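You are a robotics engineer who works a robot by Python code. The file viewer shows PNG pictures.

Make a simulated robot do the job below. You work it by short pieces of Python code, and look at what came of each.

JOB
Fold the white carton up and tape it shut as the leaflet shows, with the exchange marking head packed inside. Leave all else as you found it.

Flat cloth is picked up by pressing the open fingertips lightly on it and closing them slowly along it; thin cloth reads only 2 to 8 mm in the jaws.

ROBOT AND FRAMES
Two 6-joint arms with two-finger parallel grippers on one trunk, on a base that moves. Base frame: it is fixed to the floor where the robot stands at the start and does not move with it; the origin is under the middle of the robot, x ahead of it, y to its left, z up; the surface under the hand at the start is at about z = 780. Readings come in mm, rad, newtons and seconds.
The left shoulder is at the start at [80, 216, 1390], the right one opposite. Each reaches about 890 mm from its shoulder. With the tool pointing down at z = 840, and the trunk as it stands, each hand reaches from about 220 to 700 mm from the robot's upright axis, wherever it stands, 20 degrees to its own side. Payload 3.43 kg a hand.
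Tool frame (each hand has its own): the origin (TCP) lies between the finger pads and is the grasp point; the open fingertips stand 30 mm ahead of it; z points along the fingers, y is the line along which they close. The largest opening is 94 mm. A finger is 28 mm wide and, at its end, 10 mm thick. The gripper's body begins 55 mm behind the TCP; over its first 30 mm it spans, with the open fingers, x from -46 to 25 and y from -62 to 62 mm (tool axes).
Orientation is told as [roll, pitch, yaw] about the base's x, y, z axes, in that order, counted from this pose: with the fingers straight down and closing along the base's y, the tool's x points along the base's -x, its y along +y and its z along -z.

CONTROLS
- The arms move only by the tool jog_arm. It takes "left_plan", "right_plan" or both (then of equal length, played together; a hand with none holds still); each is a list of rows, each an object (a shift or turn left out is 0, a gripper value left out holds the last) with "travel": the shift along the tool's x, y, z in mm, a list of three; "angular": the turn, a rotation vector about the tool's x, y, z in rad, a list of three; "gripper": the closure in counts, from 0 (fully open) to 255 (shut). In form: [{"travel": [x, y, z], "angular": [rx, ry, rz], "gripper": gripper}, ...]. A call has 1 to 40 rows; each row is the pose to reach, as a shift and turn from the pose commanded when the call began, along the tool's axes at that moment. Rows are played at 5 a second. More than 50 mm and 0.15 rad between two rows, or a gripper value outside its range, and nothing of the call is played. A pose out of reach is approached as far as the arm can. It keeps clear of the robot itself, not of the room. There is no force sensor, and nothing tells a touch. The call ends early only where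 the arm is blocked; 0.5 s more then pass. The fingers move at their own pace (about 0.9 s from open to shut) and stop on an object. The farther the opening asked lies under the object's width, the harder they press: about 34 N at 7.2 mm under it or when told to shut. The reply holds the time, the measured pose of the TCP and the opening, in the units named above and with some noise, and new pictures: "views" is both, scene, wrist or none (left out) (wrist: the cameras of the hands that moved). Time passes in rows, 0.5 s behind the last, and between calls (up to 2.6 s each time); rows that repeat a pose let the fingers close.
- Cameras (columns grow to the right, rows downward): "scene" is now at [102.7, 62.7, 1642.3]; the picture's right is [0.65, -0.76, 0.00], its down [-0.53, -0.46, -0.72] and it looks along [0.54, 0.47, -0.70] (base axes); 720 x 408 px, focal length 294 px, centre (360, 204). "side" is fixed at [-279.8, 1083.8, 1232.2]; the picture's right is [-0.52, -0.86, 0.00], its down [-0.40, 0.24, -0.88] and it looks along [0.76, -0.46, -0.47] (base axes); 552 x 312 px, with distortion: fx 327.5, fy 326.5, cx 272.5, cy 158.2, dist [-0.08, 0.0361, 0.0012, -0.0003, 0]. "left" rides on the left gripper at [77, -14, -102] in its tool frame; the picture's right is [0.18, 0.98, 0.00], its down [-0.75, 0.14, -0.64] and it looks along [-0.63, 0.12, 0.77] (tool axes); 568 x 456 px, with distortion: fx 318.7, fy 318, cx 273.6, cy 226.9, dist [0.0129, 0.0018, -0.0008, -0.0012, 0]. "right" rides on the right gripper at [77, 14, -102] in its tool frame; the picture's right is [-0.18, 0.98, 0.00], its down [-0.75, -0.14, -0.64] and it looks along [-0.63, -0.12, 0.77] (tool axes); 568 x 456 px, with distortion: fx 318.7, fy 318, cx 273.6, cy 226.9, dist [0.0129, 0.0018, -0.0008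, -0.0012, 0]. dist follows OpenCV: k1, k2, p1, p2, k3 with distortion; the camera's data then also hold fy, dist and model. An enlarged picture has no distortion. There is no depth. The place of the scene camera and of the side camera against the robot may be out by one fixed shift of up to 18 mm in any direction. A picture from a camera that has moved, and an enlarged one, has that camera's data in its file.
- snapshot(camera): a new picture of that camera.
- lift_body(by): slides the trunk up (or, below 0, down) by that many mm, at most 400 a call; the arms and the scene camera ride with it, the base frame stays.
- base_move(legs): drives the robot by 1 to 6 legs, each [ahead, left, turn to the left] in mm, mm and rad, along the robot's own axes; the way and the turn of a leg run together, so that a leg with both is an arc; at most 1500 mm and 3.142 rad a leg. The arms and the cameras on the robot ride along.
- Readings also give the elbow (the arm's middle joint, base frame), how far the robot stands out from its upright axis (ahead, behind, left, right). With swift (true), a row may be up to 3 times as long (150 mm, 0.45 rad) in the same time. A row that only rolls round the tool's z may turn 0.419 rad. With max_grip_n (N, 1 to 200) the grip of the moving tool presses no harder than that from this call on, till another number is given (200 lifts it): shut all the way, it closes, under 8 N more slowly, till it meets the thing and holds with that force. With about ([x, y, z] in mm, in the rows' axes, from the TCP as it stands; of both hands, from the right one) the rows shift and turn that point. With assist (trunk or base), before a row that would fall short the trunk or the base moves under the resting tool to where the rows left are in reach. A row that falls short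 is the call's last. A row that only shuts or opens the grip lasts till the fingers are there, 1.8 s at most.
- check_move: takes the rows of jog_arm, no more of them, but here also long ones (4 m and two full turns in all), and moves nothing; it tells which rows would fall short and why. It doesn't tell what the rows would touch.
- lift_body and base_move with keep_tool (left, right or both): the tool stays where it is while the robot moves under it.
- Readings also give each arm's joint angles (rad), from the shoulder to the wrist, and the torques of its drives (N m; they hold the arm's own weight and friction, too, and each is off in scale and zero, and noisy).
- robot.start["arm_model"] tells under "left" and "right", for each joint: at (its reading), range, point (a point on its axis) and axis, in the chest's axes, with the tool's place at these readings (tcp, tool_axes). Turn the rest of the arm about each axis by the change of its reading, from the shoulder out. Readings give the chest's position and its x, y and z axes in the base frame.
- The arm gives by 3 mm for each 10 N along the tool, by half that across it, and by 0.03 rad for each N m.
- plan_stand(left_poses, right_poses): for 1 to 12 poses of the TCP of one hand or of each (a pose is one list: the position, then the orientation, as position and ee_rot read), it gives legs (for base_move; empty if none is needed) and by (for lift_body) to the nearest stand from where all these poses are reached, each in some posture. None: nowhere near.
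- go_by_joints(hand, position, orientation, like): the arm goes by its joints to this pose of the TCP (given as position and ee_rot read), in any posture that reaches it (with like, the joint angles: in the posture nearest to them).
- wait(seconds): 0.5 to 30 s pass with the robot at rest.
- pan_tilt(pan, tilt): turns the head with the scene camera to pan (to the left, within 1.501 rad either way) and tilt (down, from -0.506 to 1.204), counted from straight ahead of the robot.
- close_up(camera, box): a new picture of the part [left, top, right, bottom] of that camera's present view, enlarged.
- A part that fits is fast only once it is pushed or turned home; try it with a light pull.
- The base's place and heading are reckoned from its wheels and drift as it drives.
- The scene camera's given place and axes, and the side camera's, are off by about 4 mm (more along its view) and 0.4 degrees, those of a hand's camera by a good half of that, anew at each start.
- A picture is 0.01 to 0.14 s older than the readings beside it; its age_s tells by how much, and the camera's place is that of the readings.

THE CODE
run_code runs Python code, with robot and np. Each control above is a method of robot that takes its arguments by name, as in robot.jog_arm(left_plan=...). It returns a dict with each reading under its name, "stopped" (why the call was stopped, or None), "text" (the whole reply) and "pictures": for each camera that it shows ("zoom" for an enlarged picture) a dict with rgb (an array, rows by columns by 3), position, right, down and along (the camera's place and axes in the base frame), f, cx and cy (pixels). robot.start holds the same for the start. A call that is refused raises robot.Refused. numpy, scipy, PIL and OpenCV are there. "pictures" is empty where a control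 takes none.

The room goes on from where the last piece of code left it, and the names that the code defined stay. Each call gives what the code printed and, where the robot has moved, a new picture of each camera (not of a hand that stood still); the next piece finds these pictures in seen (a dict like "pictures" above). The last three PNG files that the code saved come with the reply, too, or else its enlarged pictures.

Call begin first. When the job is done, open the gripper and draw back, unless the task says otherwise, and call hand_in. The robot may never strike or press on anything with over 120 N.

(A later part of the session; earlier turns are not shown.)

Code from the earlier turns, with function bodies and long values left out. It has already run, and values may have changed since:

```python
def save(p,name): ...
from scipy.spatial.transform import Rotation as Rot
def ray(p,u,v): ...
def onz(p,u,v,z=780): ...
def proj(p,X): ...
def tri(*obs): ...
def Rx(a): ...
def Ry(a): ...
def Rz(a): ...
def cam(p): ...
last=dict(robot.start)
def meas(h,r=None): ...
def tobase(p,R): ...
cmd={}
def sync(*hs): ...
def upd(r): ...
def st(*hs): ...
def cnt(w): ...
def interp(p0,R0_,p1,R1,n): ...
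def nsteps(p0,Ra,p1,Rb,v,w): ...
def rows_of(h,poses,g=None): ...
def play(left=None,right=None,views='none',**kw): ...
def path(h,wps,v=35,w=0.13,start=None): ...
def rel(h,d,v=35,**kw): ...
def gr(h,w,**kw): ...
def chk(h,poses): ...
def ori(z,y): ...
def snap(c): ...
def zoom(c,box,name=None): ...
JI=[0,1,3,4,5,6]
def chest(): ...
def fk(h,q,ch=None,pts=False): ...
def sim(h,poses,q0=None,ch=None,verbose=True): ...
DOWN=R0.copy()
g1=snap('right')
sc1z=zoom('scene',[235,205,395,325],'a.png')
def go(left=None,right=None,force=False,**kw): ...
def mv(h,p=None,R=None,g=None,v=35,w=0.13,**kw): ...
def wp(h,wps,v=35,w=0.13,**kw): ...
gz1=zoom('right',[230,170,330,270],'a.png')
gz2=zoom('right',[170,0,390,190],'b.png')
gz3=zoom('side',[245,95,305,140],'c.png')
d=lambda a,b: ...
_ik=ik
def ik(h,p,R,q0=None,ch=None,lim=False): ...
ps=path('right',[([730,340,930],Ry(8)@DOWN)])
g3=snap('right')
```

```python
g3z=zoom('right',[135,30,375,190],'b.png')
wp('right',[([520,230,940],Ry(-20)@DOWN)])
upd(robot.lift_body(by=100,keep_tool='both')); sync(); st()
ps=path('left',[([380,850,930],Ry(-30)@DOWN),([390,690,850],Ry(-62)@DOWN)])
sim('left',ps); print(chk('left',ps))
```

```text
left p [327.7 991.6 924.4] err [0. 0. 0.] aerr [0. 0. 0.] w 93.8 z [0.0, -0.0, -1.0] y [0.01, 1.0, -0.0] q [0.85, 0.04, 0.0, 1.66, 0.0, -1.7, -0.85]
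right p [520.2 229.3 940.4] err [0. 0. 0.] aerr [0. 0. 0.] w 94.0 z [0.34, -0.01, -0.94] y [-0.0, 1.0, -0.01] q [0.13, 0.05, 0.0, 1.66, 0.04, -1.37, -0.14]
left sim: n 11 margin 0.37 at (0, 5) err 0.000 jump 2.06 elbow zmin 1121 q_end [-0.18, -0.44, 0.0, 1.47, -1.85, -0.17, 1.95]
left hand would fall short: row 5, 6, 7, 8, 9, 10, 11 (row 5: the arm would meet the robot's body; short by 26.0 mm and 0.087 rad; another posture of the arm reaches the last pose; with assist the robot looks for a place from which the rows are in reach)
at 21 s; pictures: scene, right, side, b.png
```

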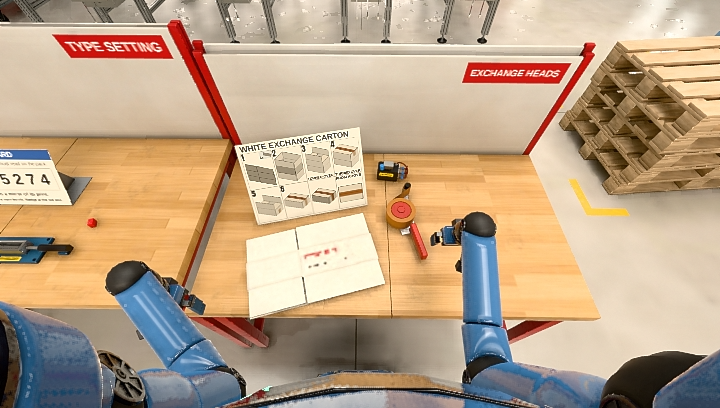

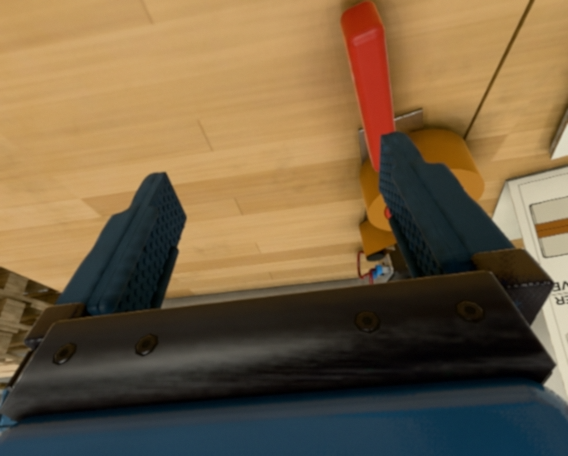

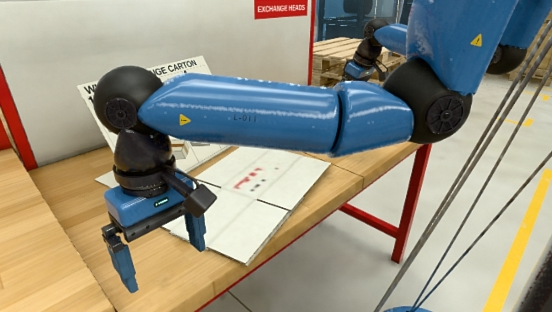

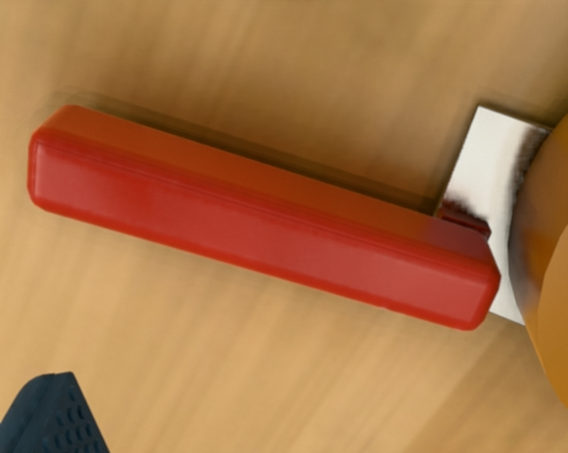

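```python
wp('left',[([400,900,930],Ry(-20)@DOWN)])
r=upd(robot.base_move(legs=[[-220,130,0]])); sync(); st(); print(chest()[0], last['stands out'])
ps=path('left',[([300,800,900],Ry(-40)@DOWN),([370,690,850],Ry(-62)@DOWN)])
sim('left',ps); print(chk('left',ps))
```

```text
left p [ 181.3 1029.2  932.6] err [0. 0. 0.] aerr [0. 0. 0.] w 93.8 z [0.34, 0.0, -0.94] y [-0.0, 1.0, 0.0] q [0.64, -0.13, 0.0, 1.83, 0.2, -1.42, -0.64]
right p [300.8 360.1 939.6] err [0. 0. 0.] aerr [0. 0. 0.] w 94.0 z [0.35, -0.0, -0.94] y [-0.0, 1.0, -0.0] q [0.14, 0.05, 0.0, 1.66, 0.04, -1.36, -0.14]
[-220.   628.9 1484.5] [544.0, 351.0, 465.0, 365.0]
left sim: n 12 margin 0.67 at (0, 5) err 0.000 jump 0.66 elbow zmin 1120 q_end [-0.43, 0.19, 0.0, 0.86, -1.54, -0.38, 1.76]
every row is in reach
at 24 s; pictures: scene, right, left, side
```

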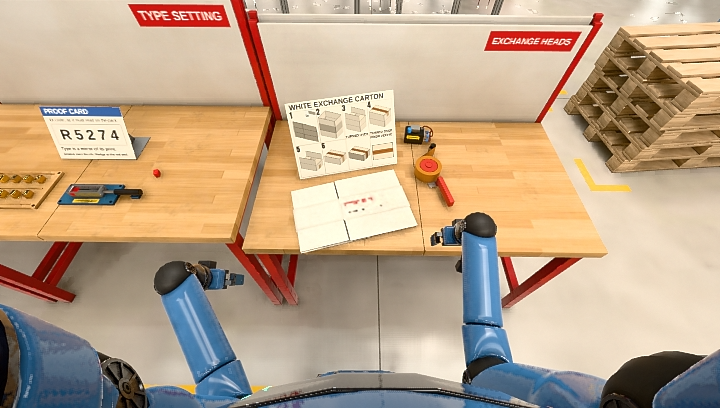

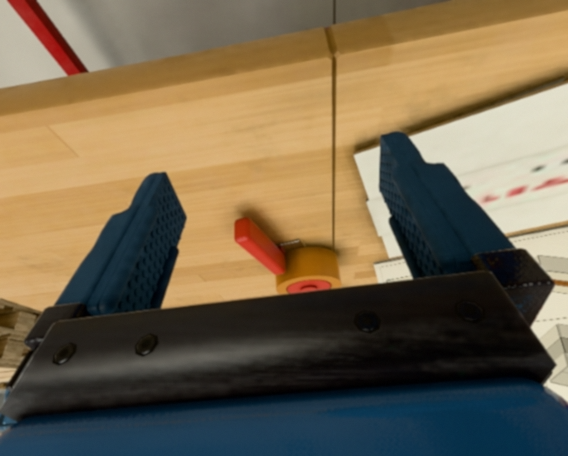

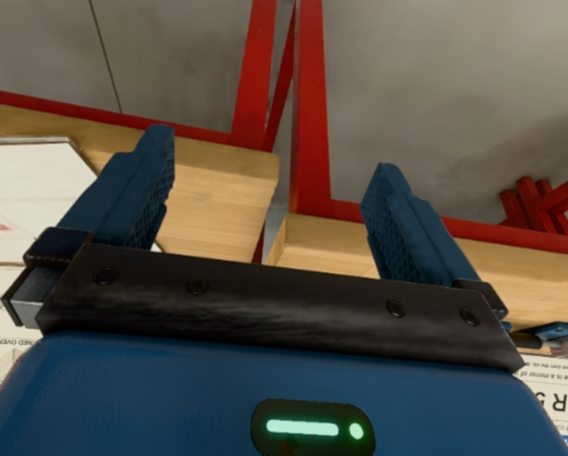

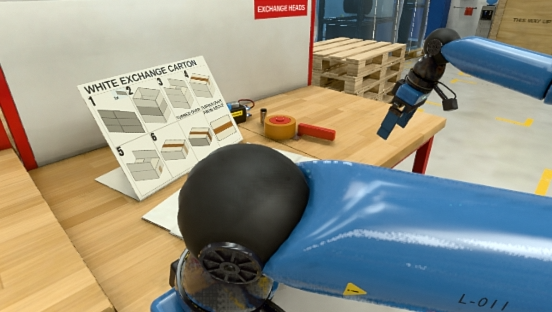

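```python
upd(robot.lift_body(by=-100,keep_tool='both')); sync()
ps=path('left',[([260,800,900],Ry(-40)@DOWN),([295,700,812],Rz(-14)@Ry(-60)@DOWN)])
sim('left',ps); print(chk('left',ps))
go(left=ps); st('left')
e1=snap('left')
def rot180(p): return np.ascontiguousarray(p['rgb'][::-1,::-1])
print(proj(e1,[[401,665,788],[358,835,788],[463,415,788]]))
```

```text
left sim: n 11 margin 0.37 at (0, 5) err 0.000 jump 0.20 elbow zmin 1022 q_end [-0.37, -0.16, 0.0, 1.51, -0.36, -0.32, 0.41]
every row is in reach
left p [295.1 701.1 810.5] err [ 0.1  1.1 -1.5] aerr [0.1 0.3 0.1] w 93.8 z [0.84, -0.21, -0.5] y [0.24, 0.97, 0.0] q [-0.37, -0.16, 0.0, 1.5, -0.38, -0.32, 0.42]
[[251.4 159.2]
 [546.2 202.2]
 [ 21.2 124.3]]
at 29 s; pictures: scene, left, side
```

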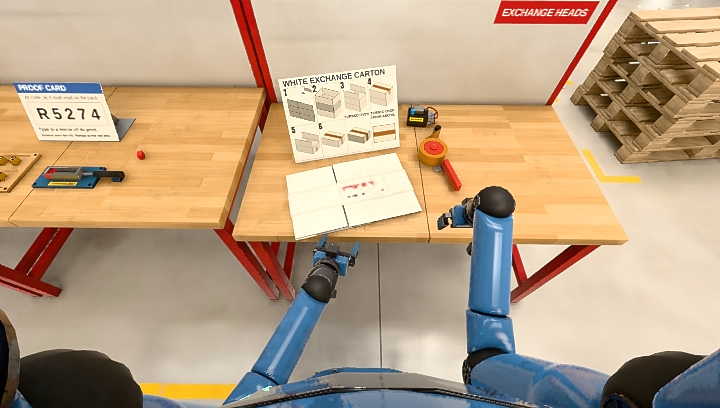

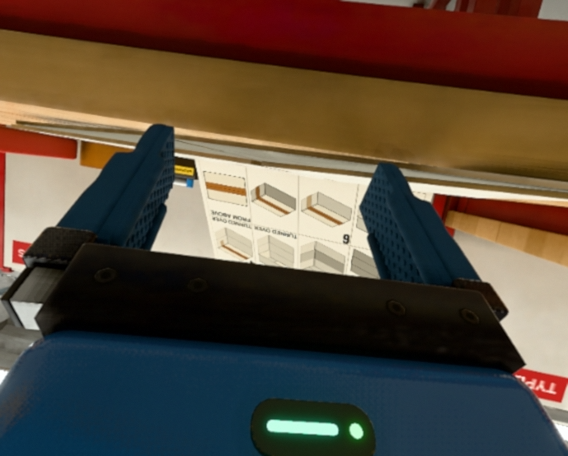

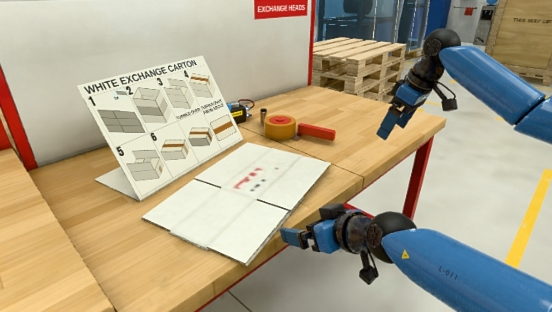

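```python
def zr(c,box,name):
    p=zoom(c,box); save(rot180(p),name); return p
ez1=zr('left',[175,110,370,210],'a.png')
ez2=zr('left',[0,90,150,170],'b.png')
ez3=zr('left',[400,150,568,230],'c.png')
print(cam(ez1)[0],ez1['f'],ez1['rgb'].shape)
```

```text
[169.6 716.9 796.5] 929.4 (453, 568, 3)
at 29 s; pictures: a.png, b.png, c.png
```

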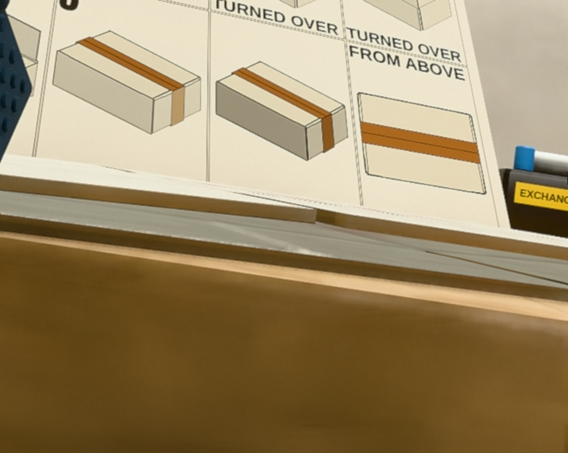

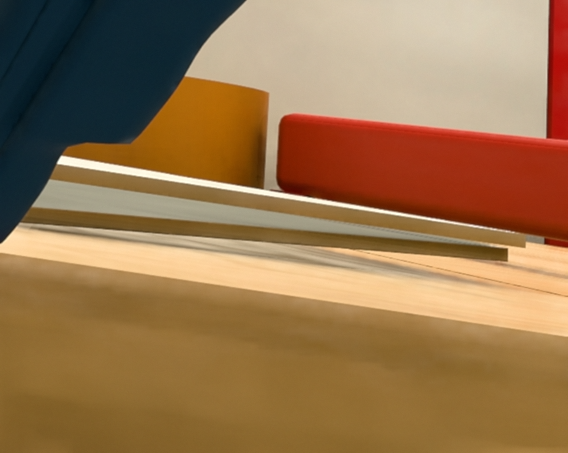

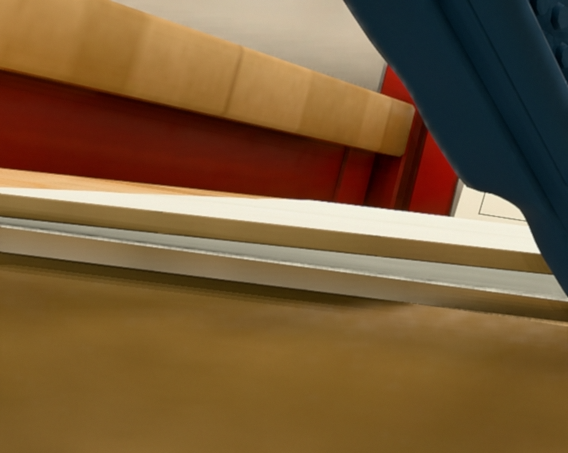

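```python
print('wrist TR',onz(g1,469,92,793),' scene',onz(sc1z,524,30,793))
print('wrist leaflet corner',onz(g1,434,141,782),' scene',onz(sc1z,539,4,782))
wp('left',[([260,760,880],Ry(-40)@DOWN),([270,900,940],Ry(-15)@DOWN)])
upd(robot.lift_body(by=60,keep_tool='both'))
r=upd(robot.base_move(legs=[[230,20,0]])); sync(); st(); print(chest()[0], last['stands out'])
CA=14.6
RC=Rz(CA); eu=RC[:,0]; ev=RC[:,1]; ez=np.array([0,0,1.])
# left: camera on the left side (tool x = +ev) ; right: camera on the right side (tool x = -ev)
RL0=RC@Rz(-90)@DOWN; RR0=RC@Rz(90)@DOWN
print(RL0[:,0],RR0[:,0])
pl=path('left',[([485,880,900],RL0)]); pr=path('right',[([590,440,900],RR0)])
sim('left',pl); sim('right',pr)
```

```text
wrist TR [716.4 495.3 793. ]  scene [736.3 483.4 793. ]
wrist leaflet corner [761.3 477.7 782. ]  scene [779.7 465.5 782. ]
left p [491.6 917.5 936.9] err [0. 0. 0.] aerr [0. 0. 0.] w 93.8 z [0.26, -0.0, -0.96] y [0.01, 1.0, 0.0] q [0.17, 0.01, 0.0, 1.85, 0.04, -1.6, -0.16]
right p [522.8 375.5 939.7] err [0. 0. 0.] aerr [0. 0. 0.] w 94.0 z [0.35, -0.0, -0.94] y [0.0, 1.0, -0.0] q [0.14, 0.06, 0.0, 1.78, 0.04, -1.49, -0.14]
[   3.9  647.9 1441.3] [544.0, 404.0, 381.0, 352.0]
[-0.3  1.   0. ] [ 0.3 -1.   0. ]
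left sim: n 11 margin 0.26 at (10, 5) err 0.000 jump 0.11 elbow zmin 1080 q_end [0.05, 0.12, 0.0, 1.62, 0.0, -1.75, -1.36]
right sim: n 15 margin 0.39 at (11, 5) err 0.000 jump 0.12 elbow zmin 1083 q_end [-0.03, 0.45, 0.0, 1.16, -0.0, -1.61, -1.81]
at 36 s; pictures: scene, right, left, side
```

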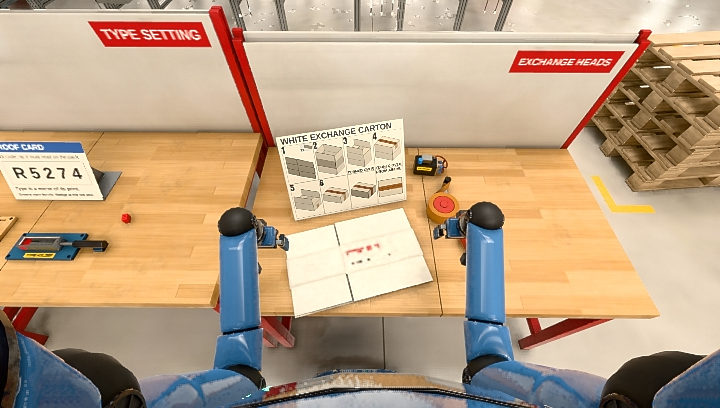

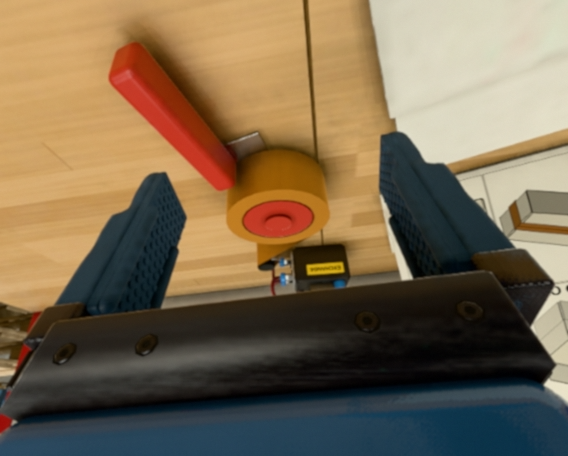

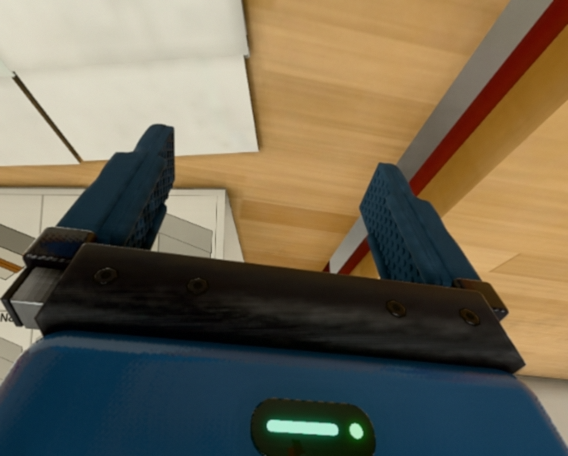

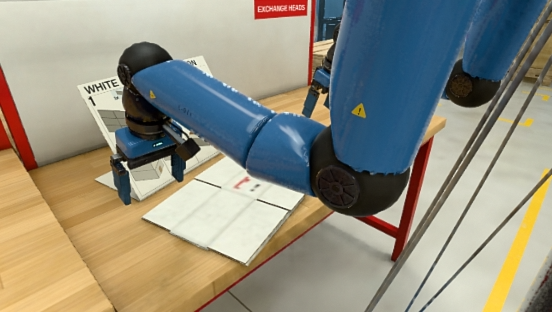

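```python
pl=path('left',[([465,900,890],RL0)]); pr=path('right',[([585,435,890],RR0)])
go(left=pl,right=pr); st()
wl=snap('left'); wr=snap('right'); sc2=snap('scene'); sd2=snap('side')
sc2z=zoom('scene',[270,195,450,325],'a.png')
```

```text
left p [467.  900.4 890.9] err [2.  0.4 0.9] aerr [-0.2  0.2 -0.1] w 93.8 z [-0.0, -0.0, -1.0] y [0.97, 0.25, -0.0] q [0.11, 0.07, 0.0, 1.66, 0.0, -1.73, -1.42]
right p [587.3 434.8 890. ] err [ 2.3 -0.2  0. ] aerr [-0.1  0.1  0. ] w 94.0 z [-0.0, -0.0, -1.0] y [-0.97, -0.25, 0.0] q [-0.02, 0.43, 0.0, 1.15, -0.0, -1.58, -1.82]
at 39 s; pictures: scene, right, left, side, a.png
```

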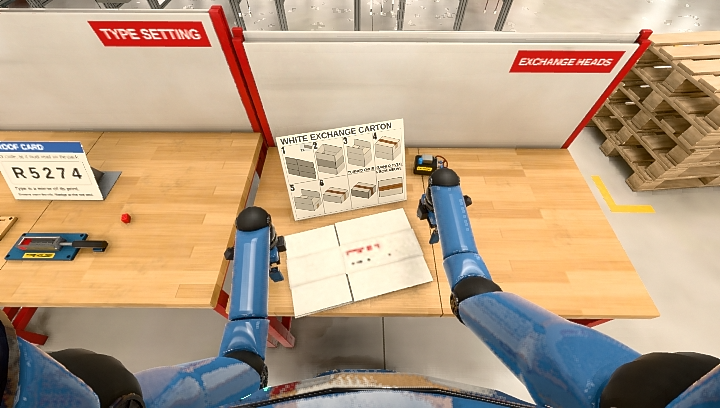

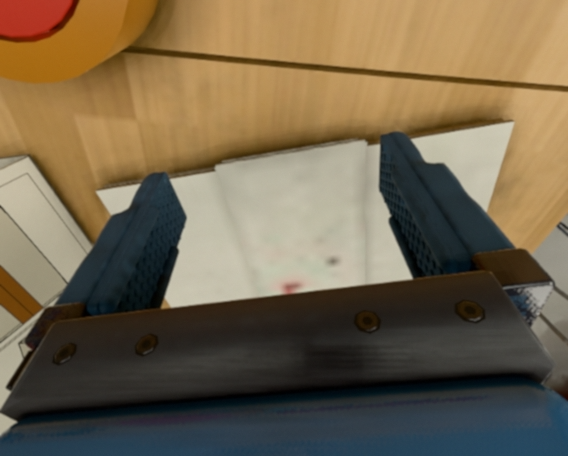

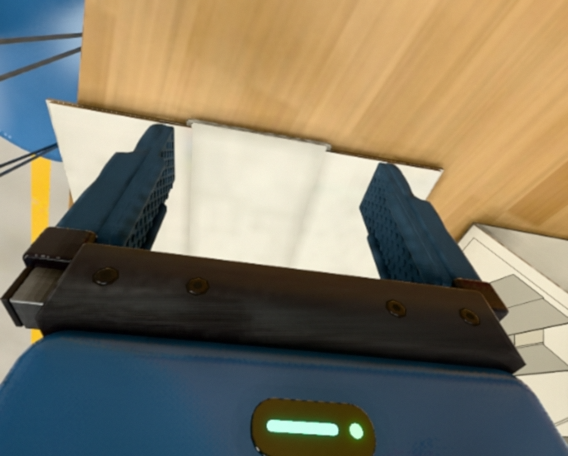

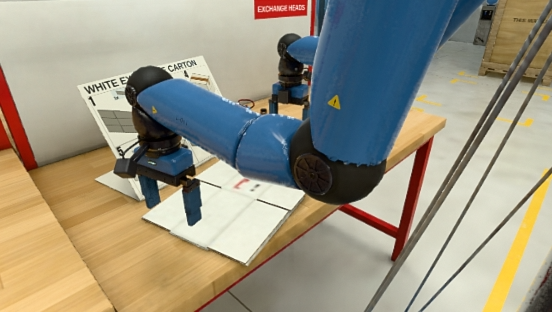

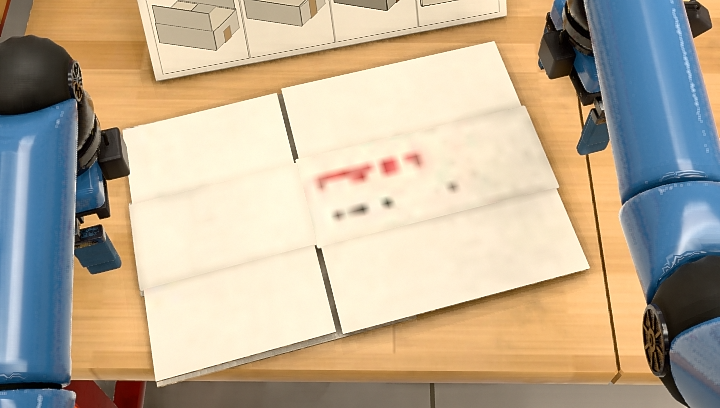

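```python
obs=[(wl,(191,124),787,(142,292)),(wl,(327,152),787,(130,204)),(wl,(46,101),787,(158,381)),(wl,(442,172),787,(124,130)),
     (wr,(215,166),794,(524,106)),(wr,(366,141),794,(559,188)),(wr,(96,191),794,(495,42)),(wr,(514,122),794,(590,268))]
PTS=[]
for p,uv,z,s in obs:
    X=onz(p,*uv,z); Y=onz(sc2z,*s,z); PTS.append(X); print(X,Y,Y-X)
A0=(PTS[0]+PTS[1])/2; C0=(PTS[4]+PTS[5])/2
print(A0,C0,np.linalg.norm(A0-C0),np.degrees(np.arctan2(*(A0-C0)[[1,0]]))-90, np.linalg.norm(PTS[2]-PTS[3]),np.linalg.norm(PTS[6]-PTS[7]),np.linalg.norm(PTS[0]-PTS[1]),np.linalg.norm(PTS[4]-PTS[5]))
fz=zoom('side',[125,160,225,235],'a.png')
p,R=meas('left'); print(proj(fz,[p+R@np.array([x,y,30]) for x,y in((14,-47),(14,-57),(-14,-57),(14,47),(14,57),(-14,47))]))
```

```text
[421.3 873.3 787. ] [441.7 859.9 787. ] [ 20.4 -13.3   0. ]
[513.7 894.2 787. ] [536.2 884.5 787. ] [22.4 -9.7  0. ]
[334.6 848.6 787. ] [356.4 834.2 787. ] [ 21.9 -14.4   0. ]
[598.7 916.1 787. ] [624.8 903.1 787. ] [ 26.1 -13.    0. ]
[626.3 471.2 794. ] [646.8 459.4 794. ] [ 20.5 -11.8   0. ]
[525.2 445.4 794. ] [546.4 434.  794. ] [ 21.3 -11.4   0. ]
[715.1 498.5 794. ] [734.  483.4 794. ] [ 18.8 -15.2   0. ]
[434.5 426.6 794. ] [459. 415. 794.] [ 24.5 -11.6   0. ]
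[467.5 883.8 787. ] [575.7 458.3 794. ] 439.06041808227883 14.27177432805209 272.64228993566803 289.70632627342775 94.81013493921026 104.40127262257329
[[333.6 275.5]
 [351.6 283.1]
 [395.6 246.3]
 [177.5 209.1]
 [162.1 202.6]
 [224.3 177.4]]
at 39 s; pictures: a.png
```

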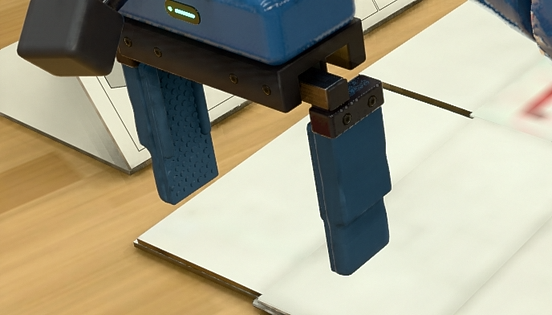

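```python
SOFF=np.array([-22,12.5,0.])
_snap,_zoom=snap,zoom
def snap(c):
    p=dict(_snap(c))
    if c=='scene': p['off']=SOFF
    return p
def zoom(c,box,name=None):
    p=dict(_zoom(c,box,name))
    if c=='scene': p['off']=SOFF
    return p
def jac(h):
    pp,Rr,P,A=fk(h,last[h+'_joint angles'],None,True)
    return np.array([np.r_[np.cross(a,pp-x)/1000,a] for x,a in zip(P,A)]).T
def tq(h): return np.array(last[h+'_joint torques'])[JI]
def fest(h,t0):
    # force the hand puts on the world, from the change of the drive torques
    return np.linalg.lstsq(jac(h)[:3].T,tq(h)-t0,rcond=None)[0]
CA=14.3; RC=Rz(CA); eu=RC[:,0]; ev=RC[:,1]
RL0=RC@Rz(-90)@DOWN; RR0=RC@Rz(90)@DOWN
p=A0+ev*30; p[2]=825
mv('left',p,RL0,g=cnt(50),v=20)
rel('left',[0,0,-6],v=3); t0=tq('left'); e0=meas('left')[0]-cmd['left'][0]
for i in range(14):
    rel('left',[0,0,-1]); e=meas('left')[0]-cmd['left'][0]
    print(cmd['left'][0][2],meas('left')[0],e,fest('left',t0))
    if e[2]-e0[2]>2.2: break
rel('left',[0,0,10])
```

```text
818.0 [461.9 912.8 819.7] [1.8 0.  1.7] [ 1.8  1.1 -1.9]
817.0 [460.6 913.7 818. ] [0.5 0.9 1. ] [ 0.4  0.7 -0.3]
816.0 [460.6 913.7 817.6] [0.5 0.9 1.6] [ 1.5  0.9 -1.6]
815.0 [462.3 912.4 816.1] [ 2.2 -0.4  1.1] [ 1.5  1.  -1.2]
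814.0 [462.4 912.5 815.8] [ 2.3 -0.3  1.8] [ 2.1  0.6 -2.3]
813.0 [461.9 913.3 812.9] [ 1.8  0.4 -0.1] [ 1.1  0.5 -0.7]
812.0 [463.2 913.5 813. ] [3.1 0.7 1. ] [ 1.3  0.8 -1.2]
811.0 [462.5 913.4 810. ] [ 2.4  0.6 -1. ] [ 1.5  1.  -1.8]
810.0 [462.8 913.4 809.7] [ 2.7  0.6 -0.3] [ 2.2  0.8 -2.7]
809.0 [462.3 913.7 810.8] [2.2 0.8 1.8] [ 2.   0.9 -2.5]
808.0 [462.3 913.7 810.8] [2.2 0.8 2.8] [ 3.5  0.5 -7. ]
807.0 [462.3 913.6 810.7] [2.2 0.7 3.7] [  5.4   0.6 -11.2]
at 47 s; pictures: scene, left, side
```

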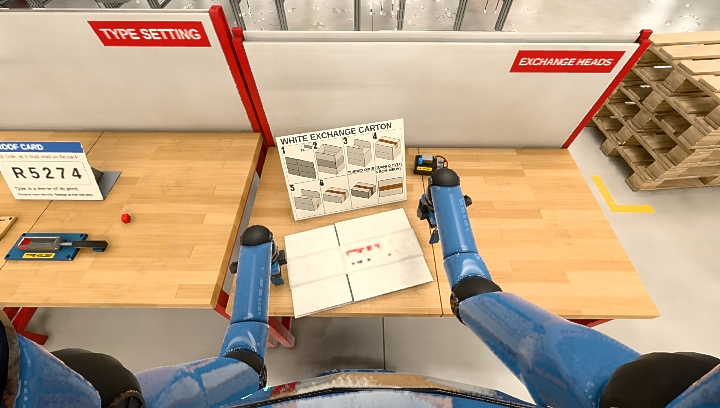

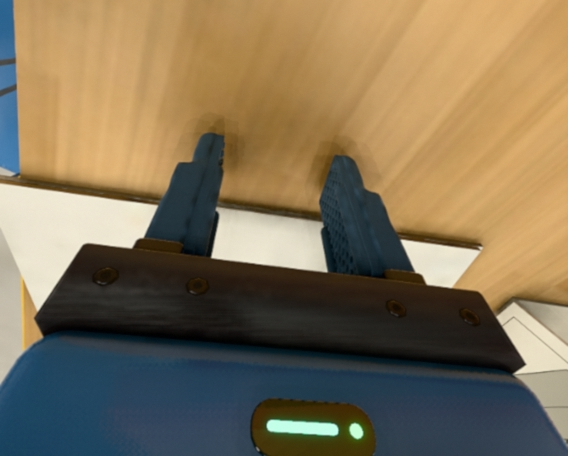

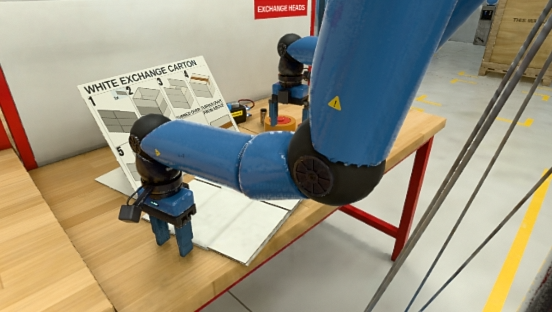

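```python
ZT=780.7
def CP(s,z,u=0): 
    p=A0-ev*s+eu*u; p=p.copy(); p[2]=z; return p
def at(pt,R,loc): return np.array(pt,float)-R@np.array(loc,float)
go(left=path('left',[(CP(-17,820),RL0),(CP(-17,811.5),RL0)],v=6),right=path('right',[(CP(440+26,850),RR0,cnt(50)),(CP(440+26,812.5),RR0)],v=15))
st(); tl=tq('left'); tr=tq('right')
for s in (20,17,15,13,12,11,10):
    mv('right',CP(440+s,812.5),v=3)
    fl,fr=fest('left',tl),fest('right',tr)
    print(s,'L',fl@ev,fl,'R',fr@ev,fr,(meas('right')[0]-cmd['right'][0])@ev)
    if fr@ev>3 and fl@ev<-2: break
```

```text
left p [464.8 901.7 812.2] err [1.5 1.4 0.7] aerr [-0.3 -0.1  0.1] w 50.0 z [0.0, -0.01, -1.0] y [0.97, 0.25, 0.0] q [0.11, 0.08, 0.0, 1.4, 0.0, -1.48, -1.42]
right p [583.6 432.8 812.8] err [1.  0.6 0.3] aerr [-0.2  0.3 -0.3] w 49.8 z [-0.01, -0.0, -1.0] y [-0.97, -0.24, 0.01] q [-0.01, 0.5, 0.0, 0.79, -0.0, -1.29, -1.81]
20 L -0.4238772391590749 [ 0.6 -0.3 -0.3] R 0.1560981976515228 [ 0.3  0.2 -1. ] -0.33765278156022027
17 L -0.036744356910519034 [ 0.4  0.1 -0.3] R 0.4687172641047035 [ 0.1  0.5 -0.1] -0.18806854520341246
15 L 0.11727479797503866 [-0.2  0.1  0.5] R 0.46640724983374066 [ 0.5  0.6 -0.2] 0.26568827423845615
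13 L -0.460171919983873 [-0.1 -0.5  0.3] R 1.8738360769884208 [ 1.2  2.2 -1.2] 1.2707655319160416
12 L 0.025165032508189567 [-0.   0.   0.1] R 0.6747751532002072 [ 0.6  0.8 -0.9] 0.5737292630057559
11 L 0.06885637218078292 [0.1 0.1 0.1] R 0.7091147779034073 [ 0.4  0.8 -0.5] -0.33863656487122734
10 L -0.7331583155669538 [ 0.  -0.7  0. ] R 3.600331672722475 [-1.1  3.4  0.1] 0.45291602132587133
at 52 s; pictures: scene, right, left, side
```

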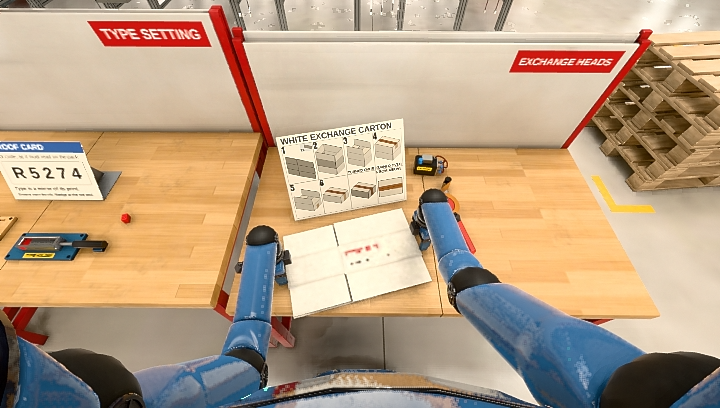

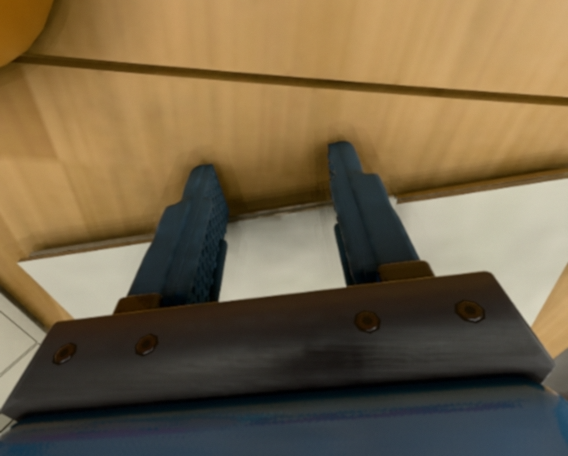

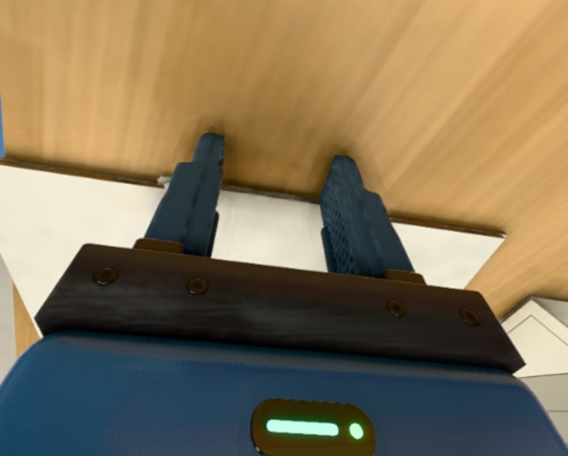

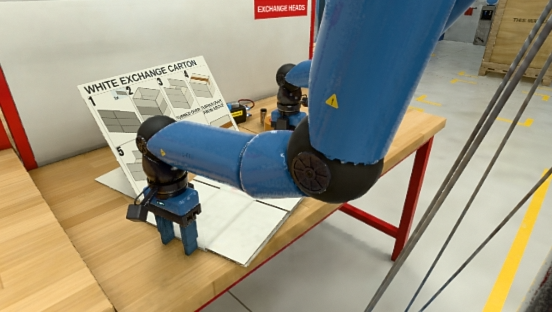

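```python
def tiltRC(a): return Rot.from_rotvec(eu*np.radians(a)).as_matrix()
def rightpose(th):
    t=np.radians(th); s=255+179*np.cos(t); z=784.5+177*np.sin(t)
    dl=np.degrees(np.arctan2(177*np.sin(t),261+179*np.cos(t)))
    R=tiltRC(-max(0,dl-3))@RR0
    return at(CP(s,z),R,[-14,0,20]),R
print(rightpose(60)[1][:,2]@ev)
def show(*hs):
    for h in hs:
        print(h[0],'e',RC.T@(meas(h)[0]-cmd[h][0]),end=' ')
for th in (2.6,5,8,12,18,24,30):
    mv('right',*rightpose(th),v=5)
    show('left','right'); print(th,'FL',RC.T@fest('left',tl),'FR',RC.T@fest('right',tr))
```

```text
-0.3521932305282035
l e [2.3 1.3 0.5] r e [ 1.9 -2.3  0.5] 2.6 FL [-0.3 -2.8 -0.7] FR [ 1.5  5.3 -0.9]
l e [2.6 1.7 0.4] r e [ 1.  -0.5 -1.8] 5 FL [ 0.6 -5.  -0.5] FR [ 0.7  6.1 -0.4]
l e [2.6 1.8 0.4] r e [ 1.7 -2.  -0.6] 8 FL [-1.1 -4.8  1.6] FR [-0.9  7.5  1.6]
l e [2.5 2.3 0.4] r e [ 1.7 -1.7  1.3] 12 FL [-1.6 -6.9  2.4] FR [ 0.5  7.9 -0.3]
l e [2.4 2.2 0.4] r e [ 1.1 -1.3 -1. ] 18 FL [-0.9 -6.2  1.5] FR [-1.   8.1  0.8]
l e [2.4 2.3 0.4] r e [ 1.3 -2.1 -0.1] 24 FL [-1.3 -6.8  2. ] FR [-2.   9.   0.3]
l e [ 1.5  4.  -0.4] r e [ 2.  -3.4 -0.5] 30 FL [-0.2 -7.1  0.4] FR [-0.3  8.4 -1.6]
at 59 s; pictures: scene, right, side
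```

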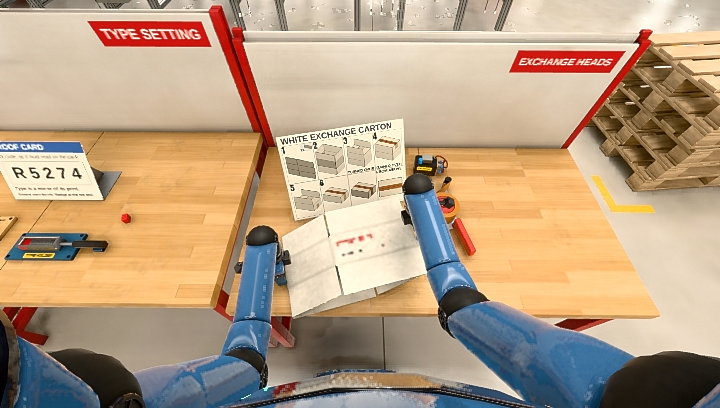

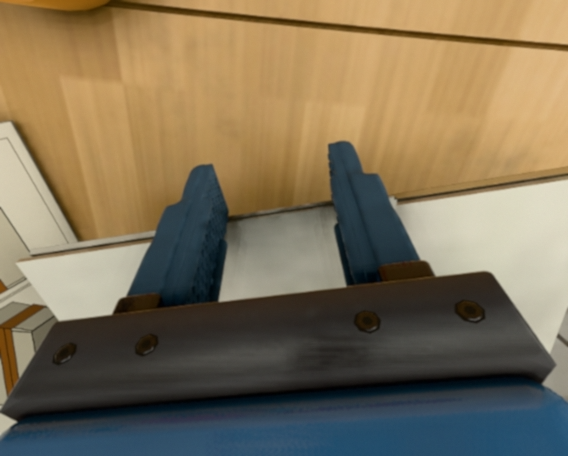

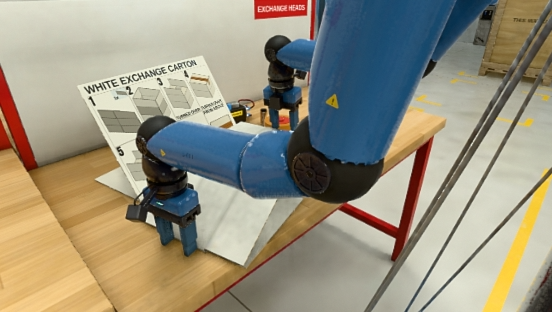

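```python
def leftpose(th):
    a=float(np.clip((th-45)*0.8,0,48)); R=tiltRC(-a)@RL0
    return at(CP(-3,ZT+0.8+28*np.sin(np.radians(a))),R,[-14,0,30]),R
ths=np.arange(33,121,3.)
sim('left',[leftpose(t) for t in ths]); sim('right',[rightpose(t) for t in ths])
def arc(t0,t1,step=2.):
    ts=np.linspace(t0,t1,int(abs(t1-t0)/step)+1)[1:]
    go(left=[leftpose(t) for t in ts],right=[rightpose(t) for t in ts])
    show('left','right'); print(t1,'FL',RC.T@fest('left',tl),'FR',RC.T@fest('right',tr))
arc(30,45); arc(45,60); arc(60,74)
```

```text
left sim: n 30 margin 0.46 at (24, 5) err 0.000 jump 0.05 elbow zmin 1083 q_end [0.56, 0.19, 0.0, 1.03, 0.79, -1.54, -2.03]
right sim: n 30 margin 0.08 at (21, 5) err 0.000 jump 0.07 elbow zmin 1117 q_end [-0.83, 0.69, 0.0, 0.79, -0.58, -1.84, -1.06]
l e [ 1.2  4.4 -0.7] r e [ 1.3 -1.2  2.9] 45 FL [ 0.4 -8.2  0.3] FR [ 0.3 10.1 -7.6]
l e [ 1.2  1.7 -0.3] r e [ 1.5 -1.7  5.7] 60 FL [-1.4 -7.8  3.4] FR [-1.1  9.2 -8.8]
l e [1.7 0.3 0.8] r e [ 1.2 -1.1  1.7] 74 FL [ 0.6 -3.6  1.1] FR [-0.6  3.5 -4.5]
at 64 s; pictures: scene, right, left, side
```

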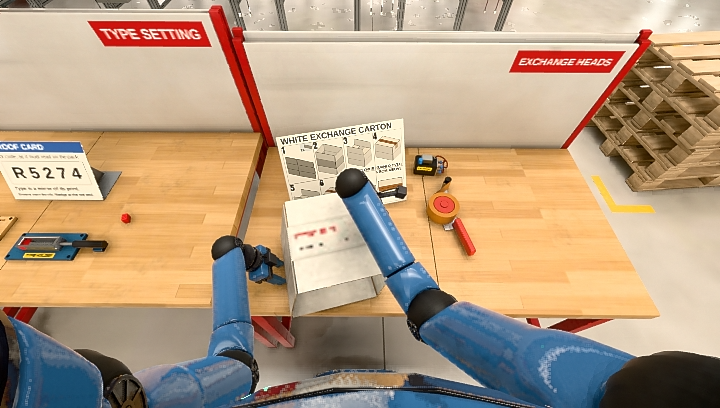

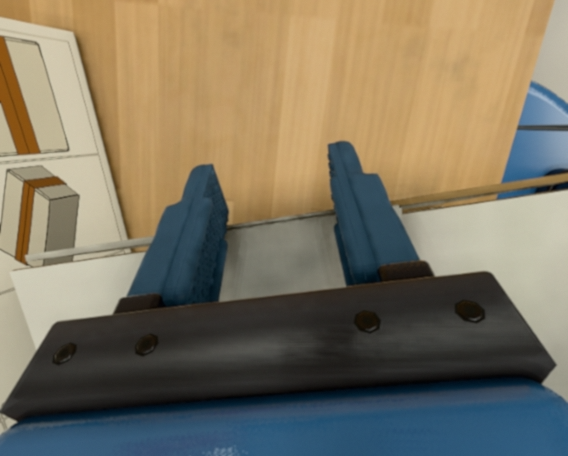

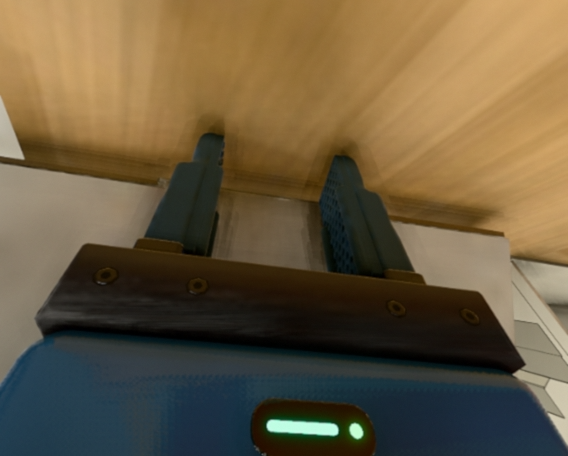

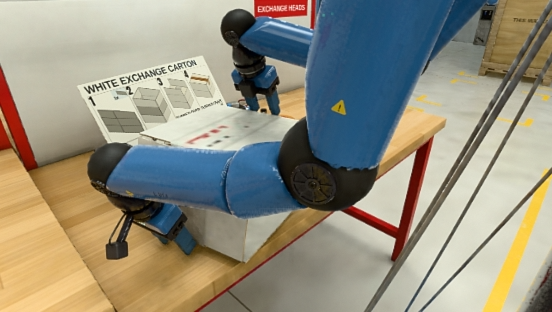

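```python
def segd(a,b,P):
    P=np.atleast_2d(P); t=np.clip((P-a)@(b-a)/((b-a)@(b-a)),0,1); return np.linalg.norm(P-(a+t[:,None]*(b-a)),axis=1)
for th in (90,105,112,120):
    q,_,_=ik('left',*leftpose(th)); _,_,P,_=fk('left',q,None,True)
    t=np.radians(th); pts=[CP(-3+179*np.cos(t)*k,784+179*np.sin(t)*k,u) for k in (.5,1) for u in np.linspace(-140,140,15)]
    print(th,segd(P[2],P[4],pts).min(),P[2],P[4])
arc(74,90); arc(90,102); arc(102,112)
```

```text
90 137.8512314154322 [ 159.9  898.5 1087.5] [ 429.9 1031.6  979.8]
105 115.67881878566553 [ 177.6  917.3 1094. ] [ 421.3 1065.   949.1]
112 101.14828170539084 [ 177.6  917.3 1094. ] [ 421.3 1065.   949.1]
120 87.09802748632157 [ 177.6  917.3 1094. ] [ 421.3 1065.   949.1]
l e [ 2.8  0.4 -0.7] r e [ 3.  -0.8 -1.2] 90 FL [ 0.2 -1.8  1.1] FR [-1.5  1.5  1. ]
l e [2.4 0.3 0.4] r e [2.2 0.5 0.1] 102 FL [ 0.3 -2.5  1.9] FR [0.2 1.1 3. ]
l e [2.4 0.1 0.7] r e [3.  0.9 0.2] 112 FL [ 0.3 -1.7  1.8] FR [0.1 1.3 3.4]
at 69 s; pictures: scene, right, left, side
```

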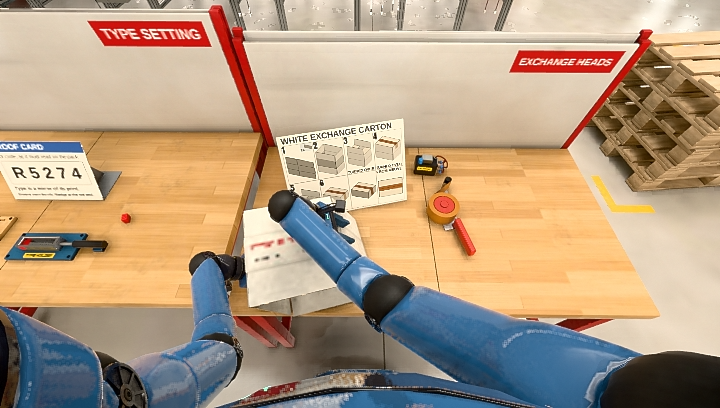

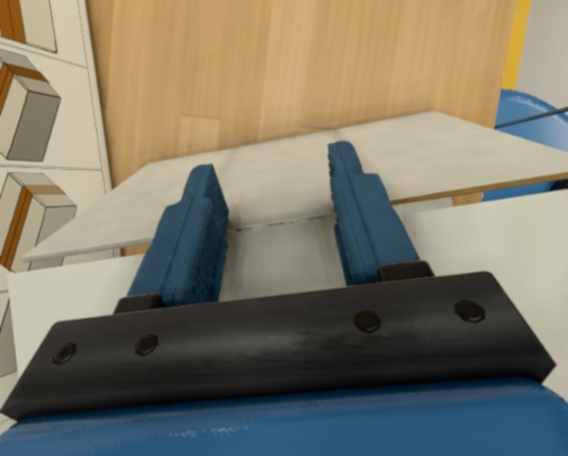

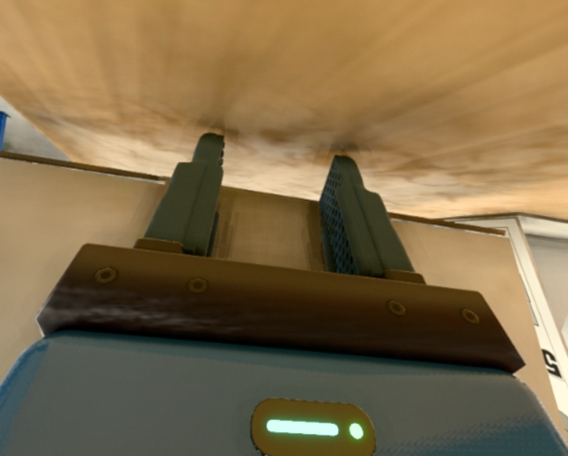

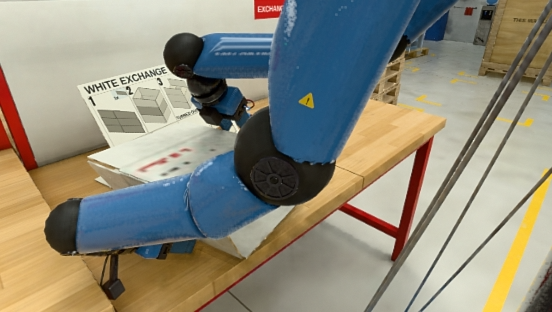

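```python
upd(robot.wait(seconds=2))
def arcR(t0,t1,step=2.):
    ts=np.linspace(t0,t1,int(abs(t1-t0)/step)+1)[1:]
    go(right=[rightpose(t) for t in ts])
ims=[]
for a,b in ((112,100),(100,90),(90,80)):
    arcR(a,b); ims.append(snap('right')['rgb'])
save(np.hstack(ims),'a.png')
```

```text
at 76 s; pictures: scene, right, side, a.png
```

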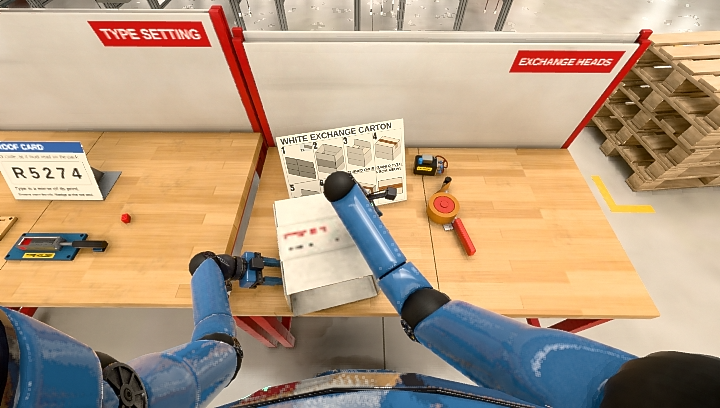

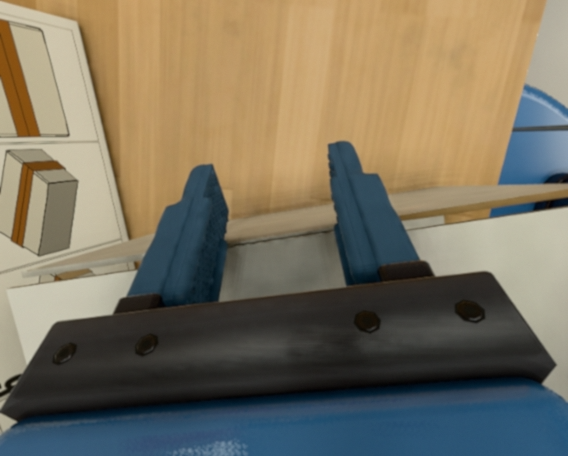

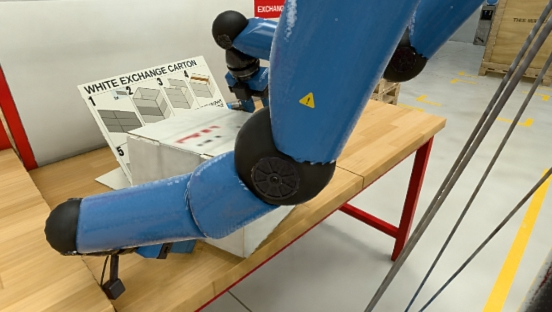

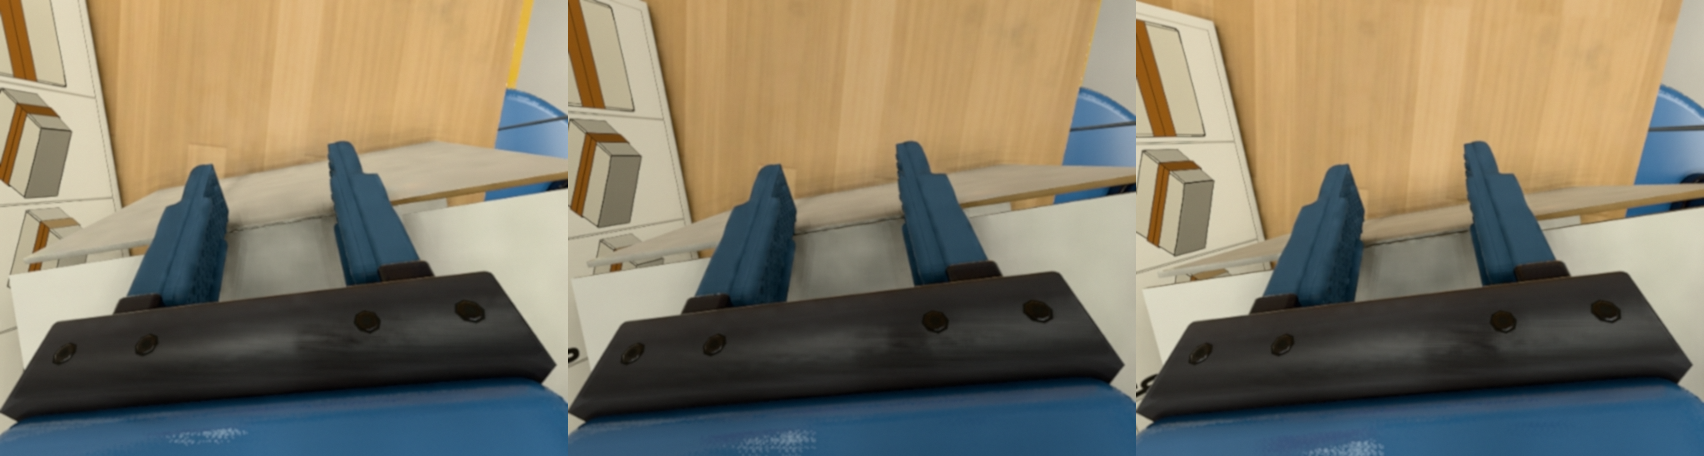

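```python
ims=[]
for a,b in ((80,72),(72,62)):
    arcR(a,b); ims.append(snap('right')['rgb'])
save(np.hstack(ims),'a.png')
z=zoom('scene',[260,180,420,330],'b.png')
```

```text
at 78 s; pictures: scene, right, side, a.png, b.png
```

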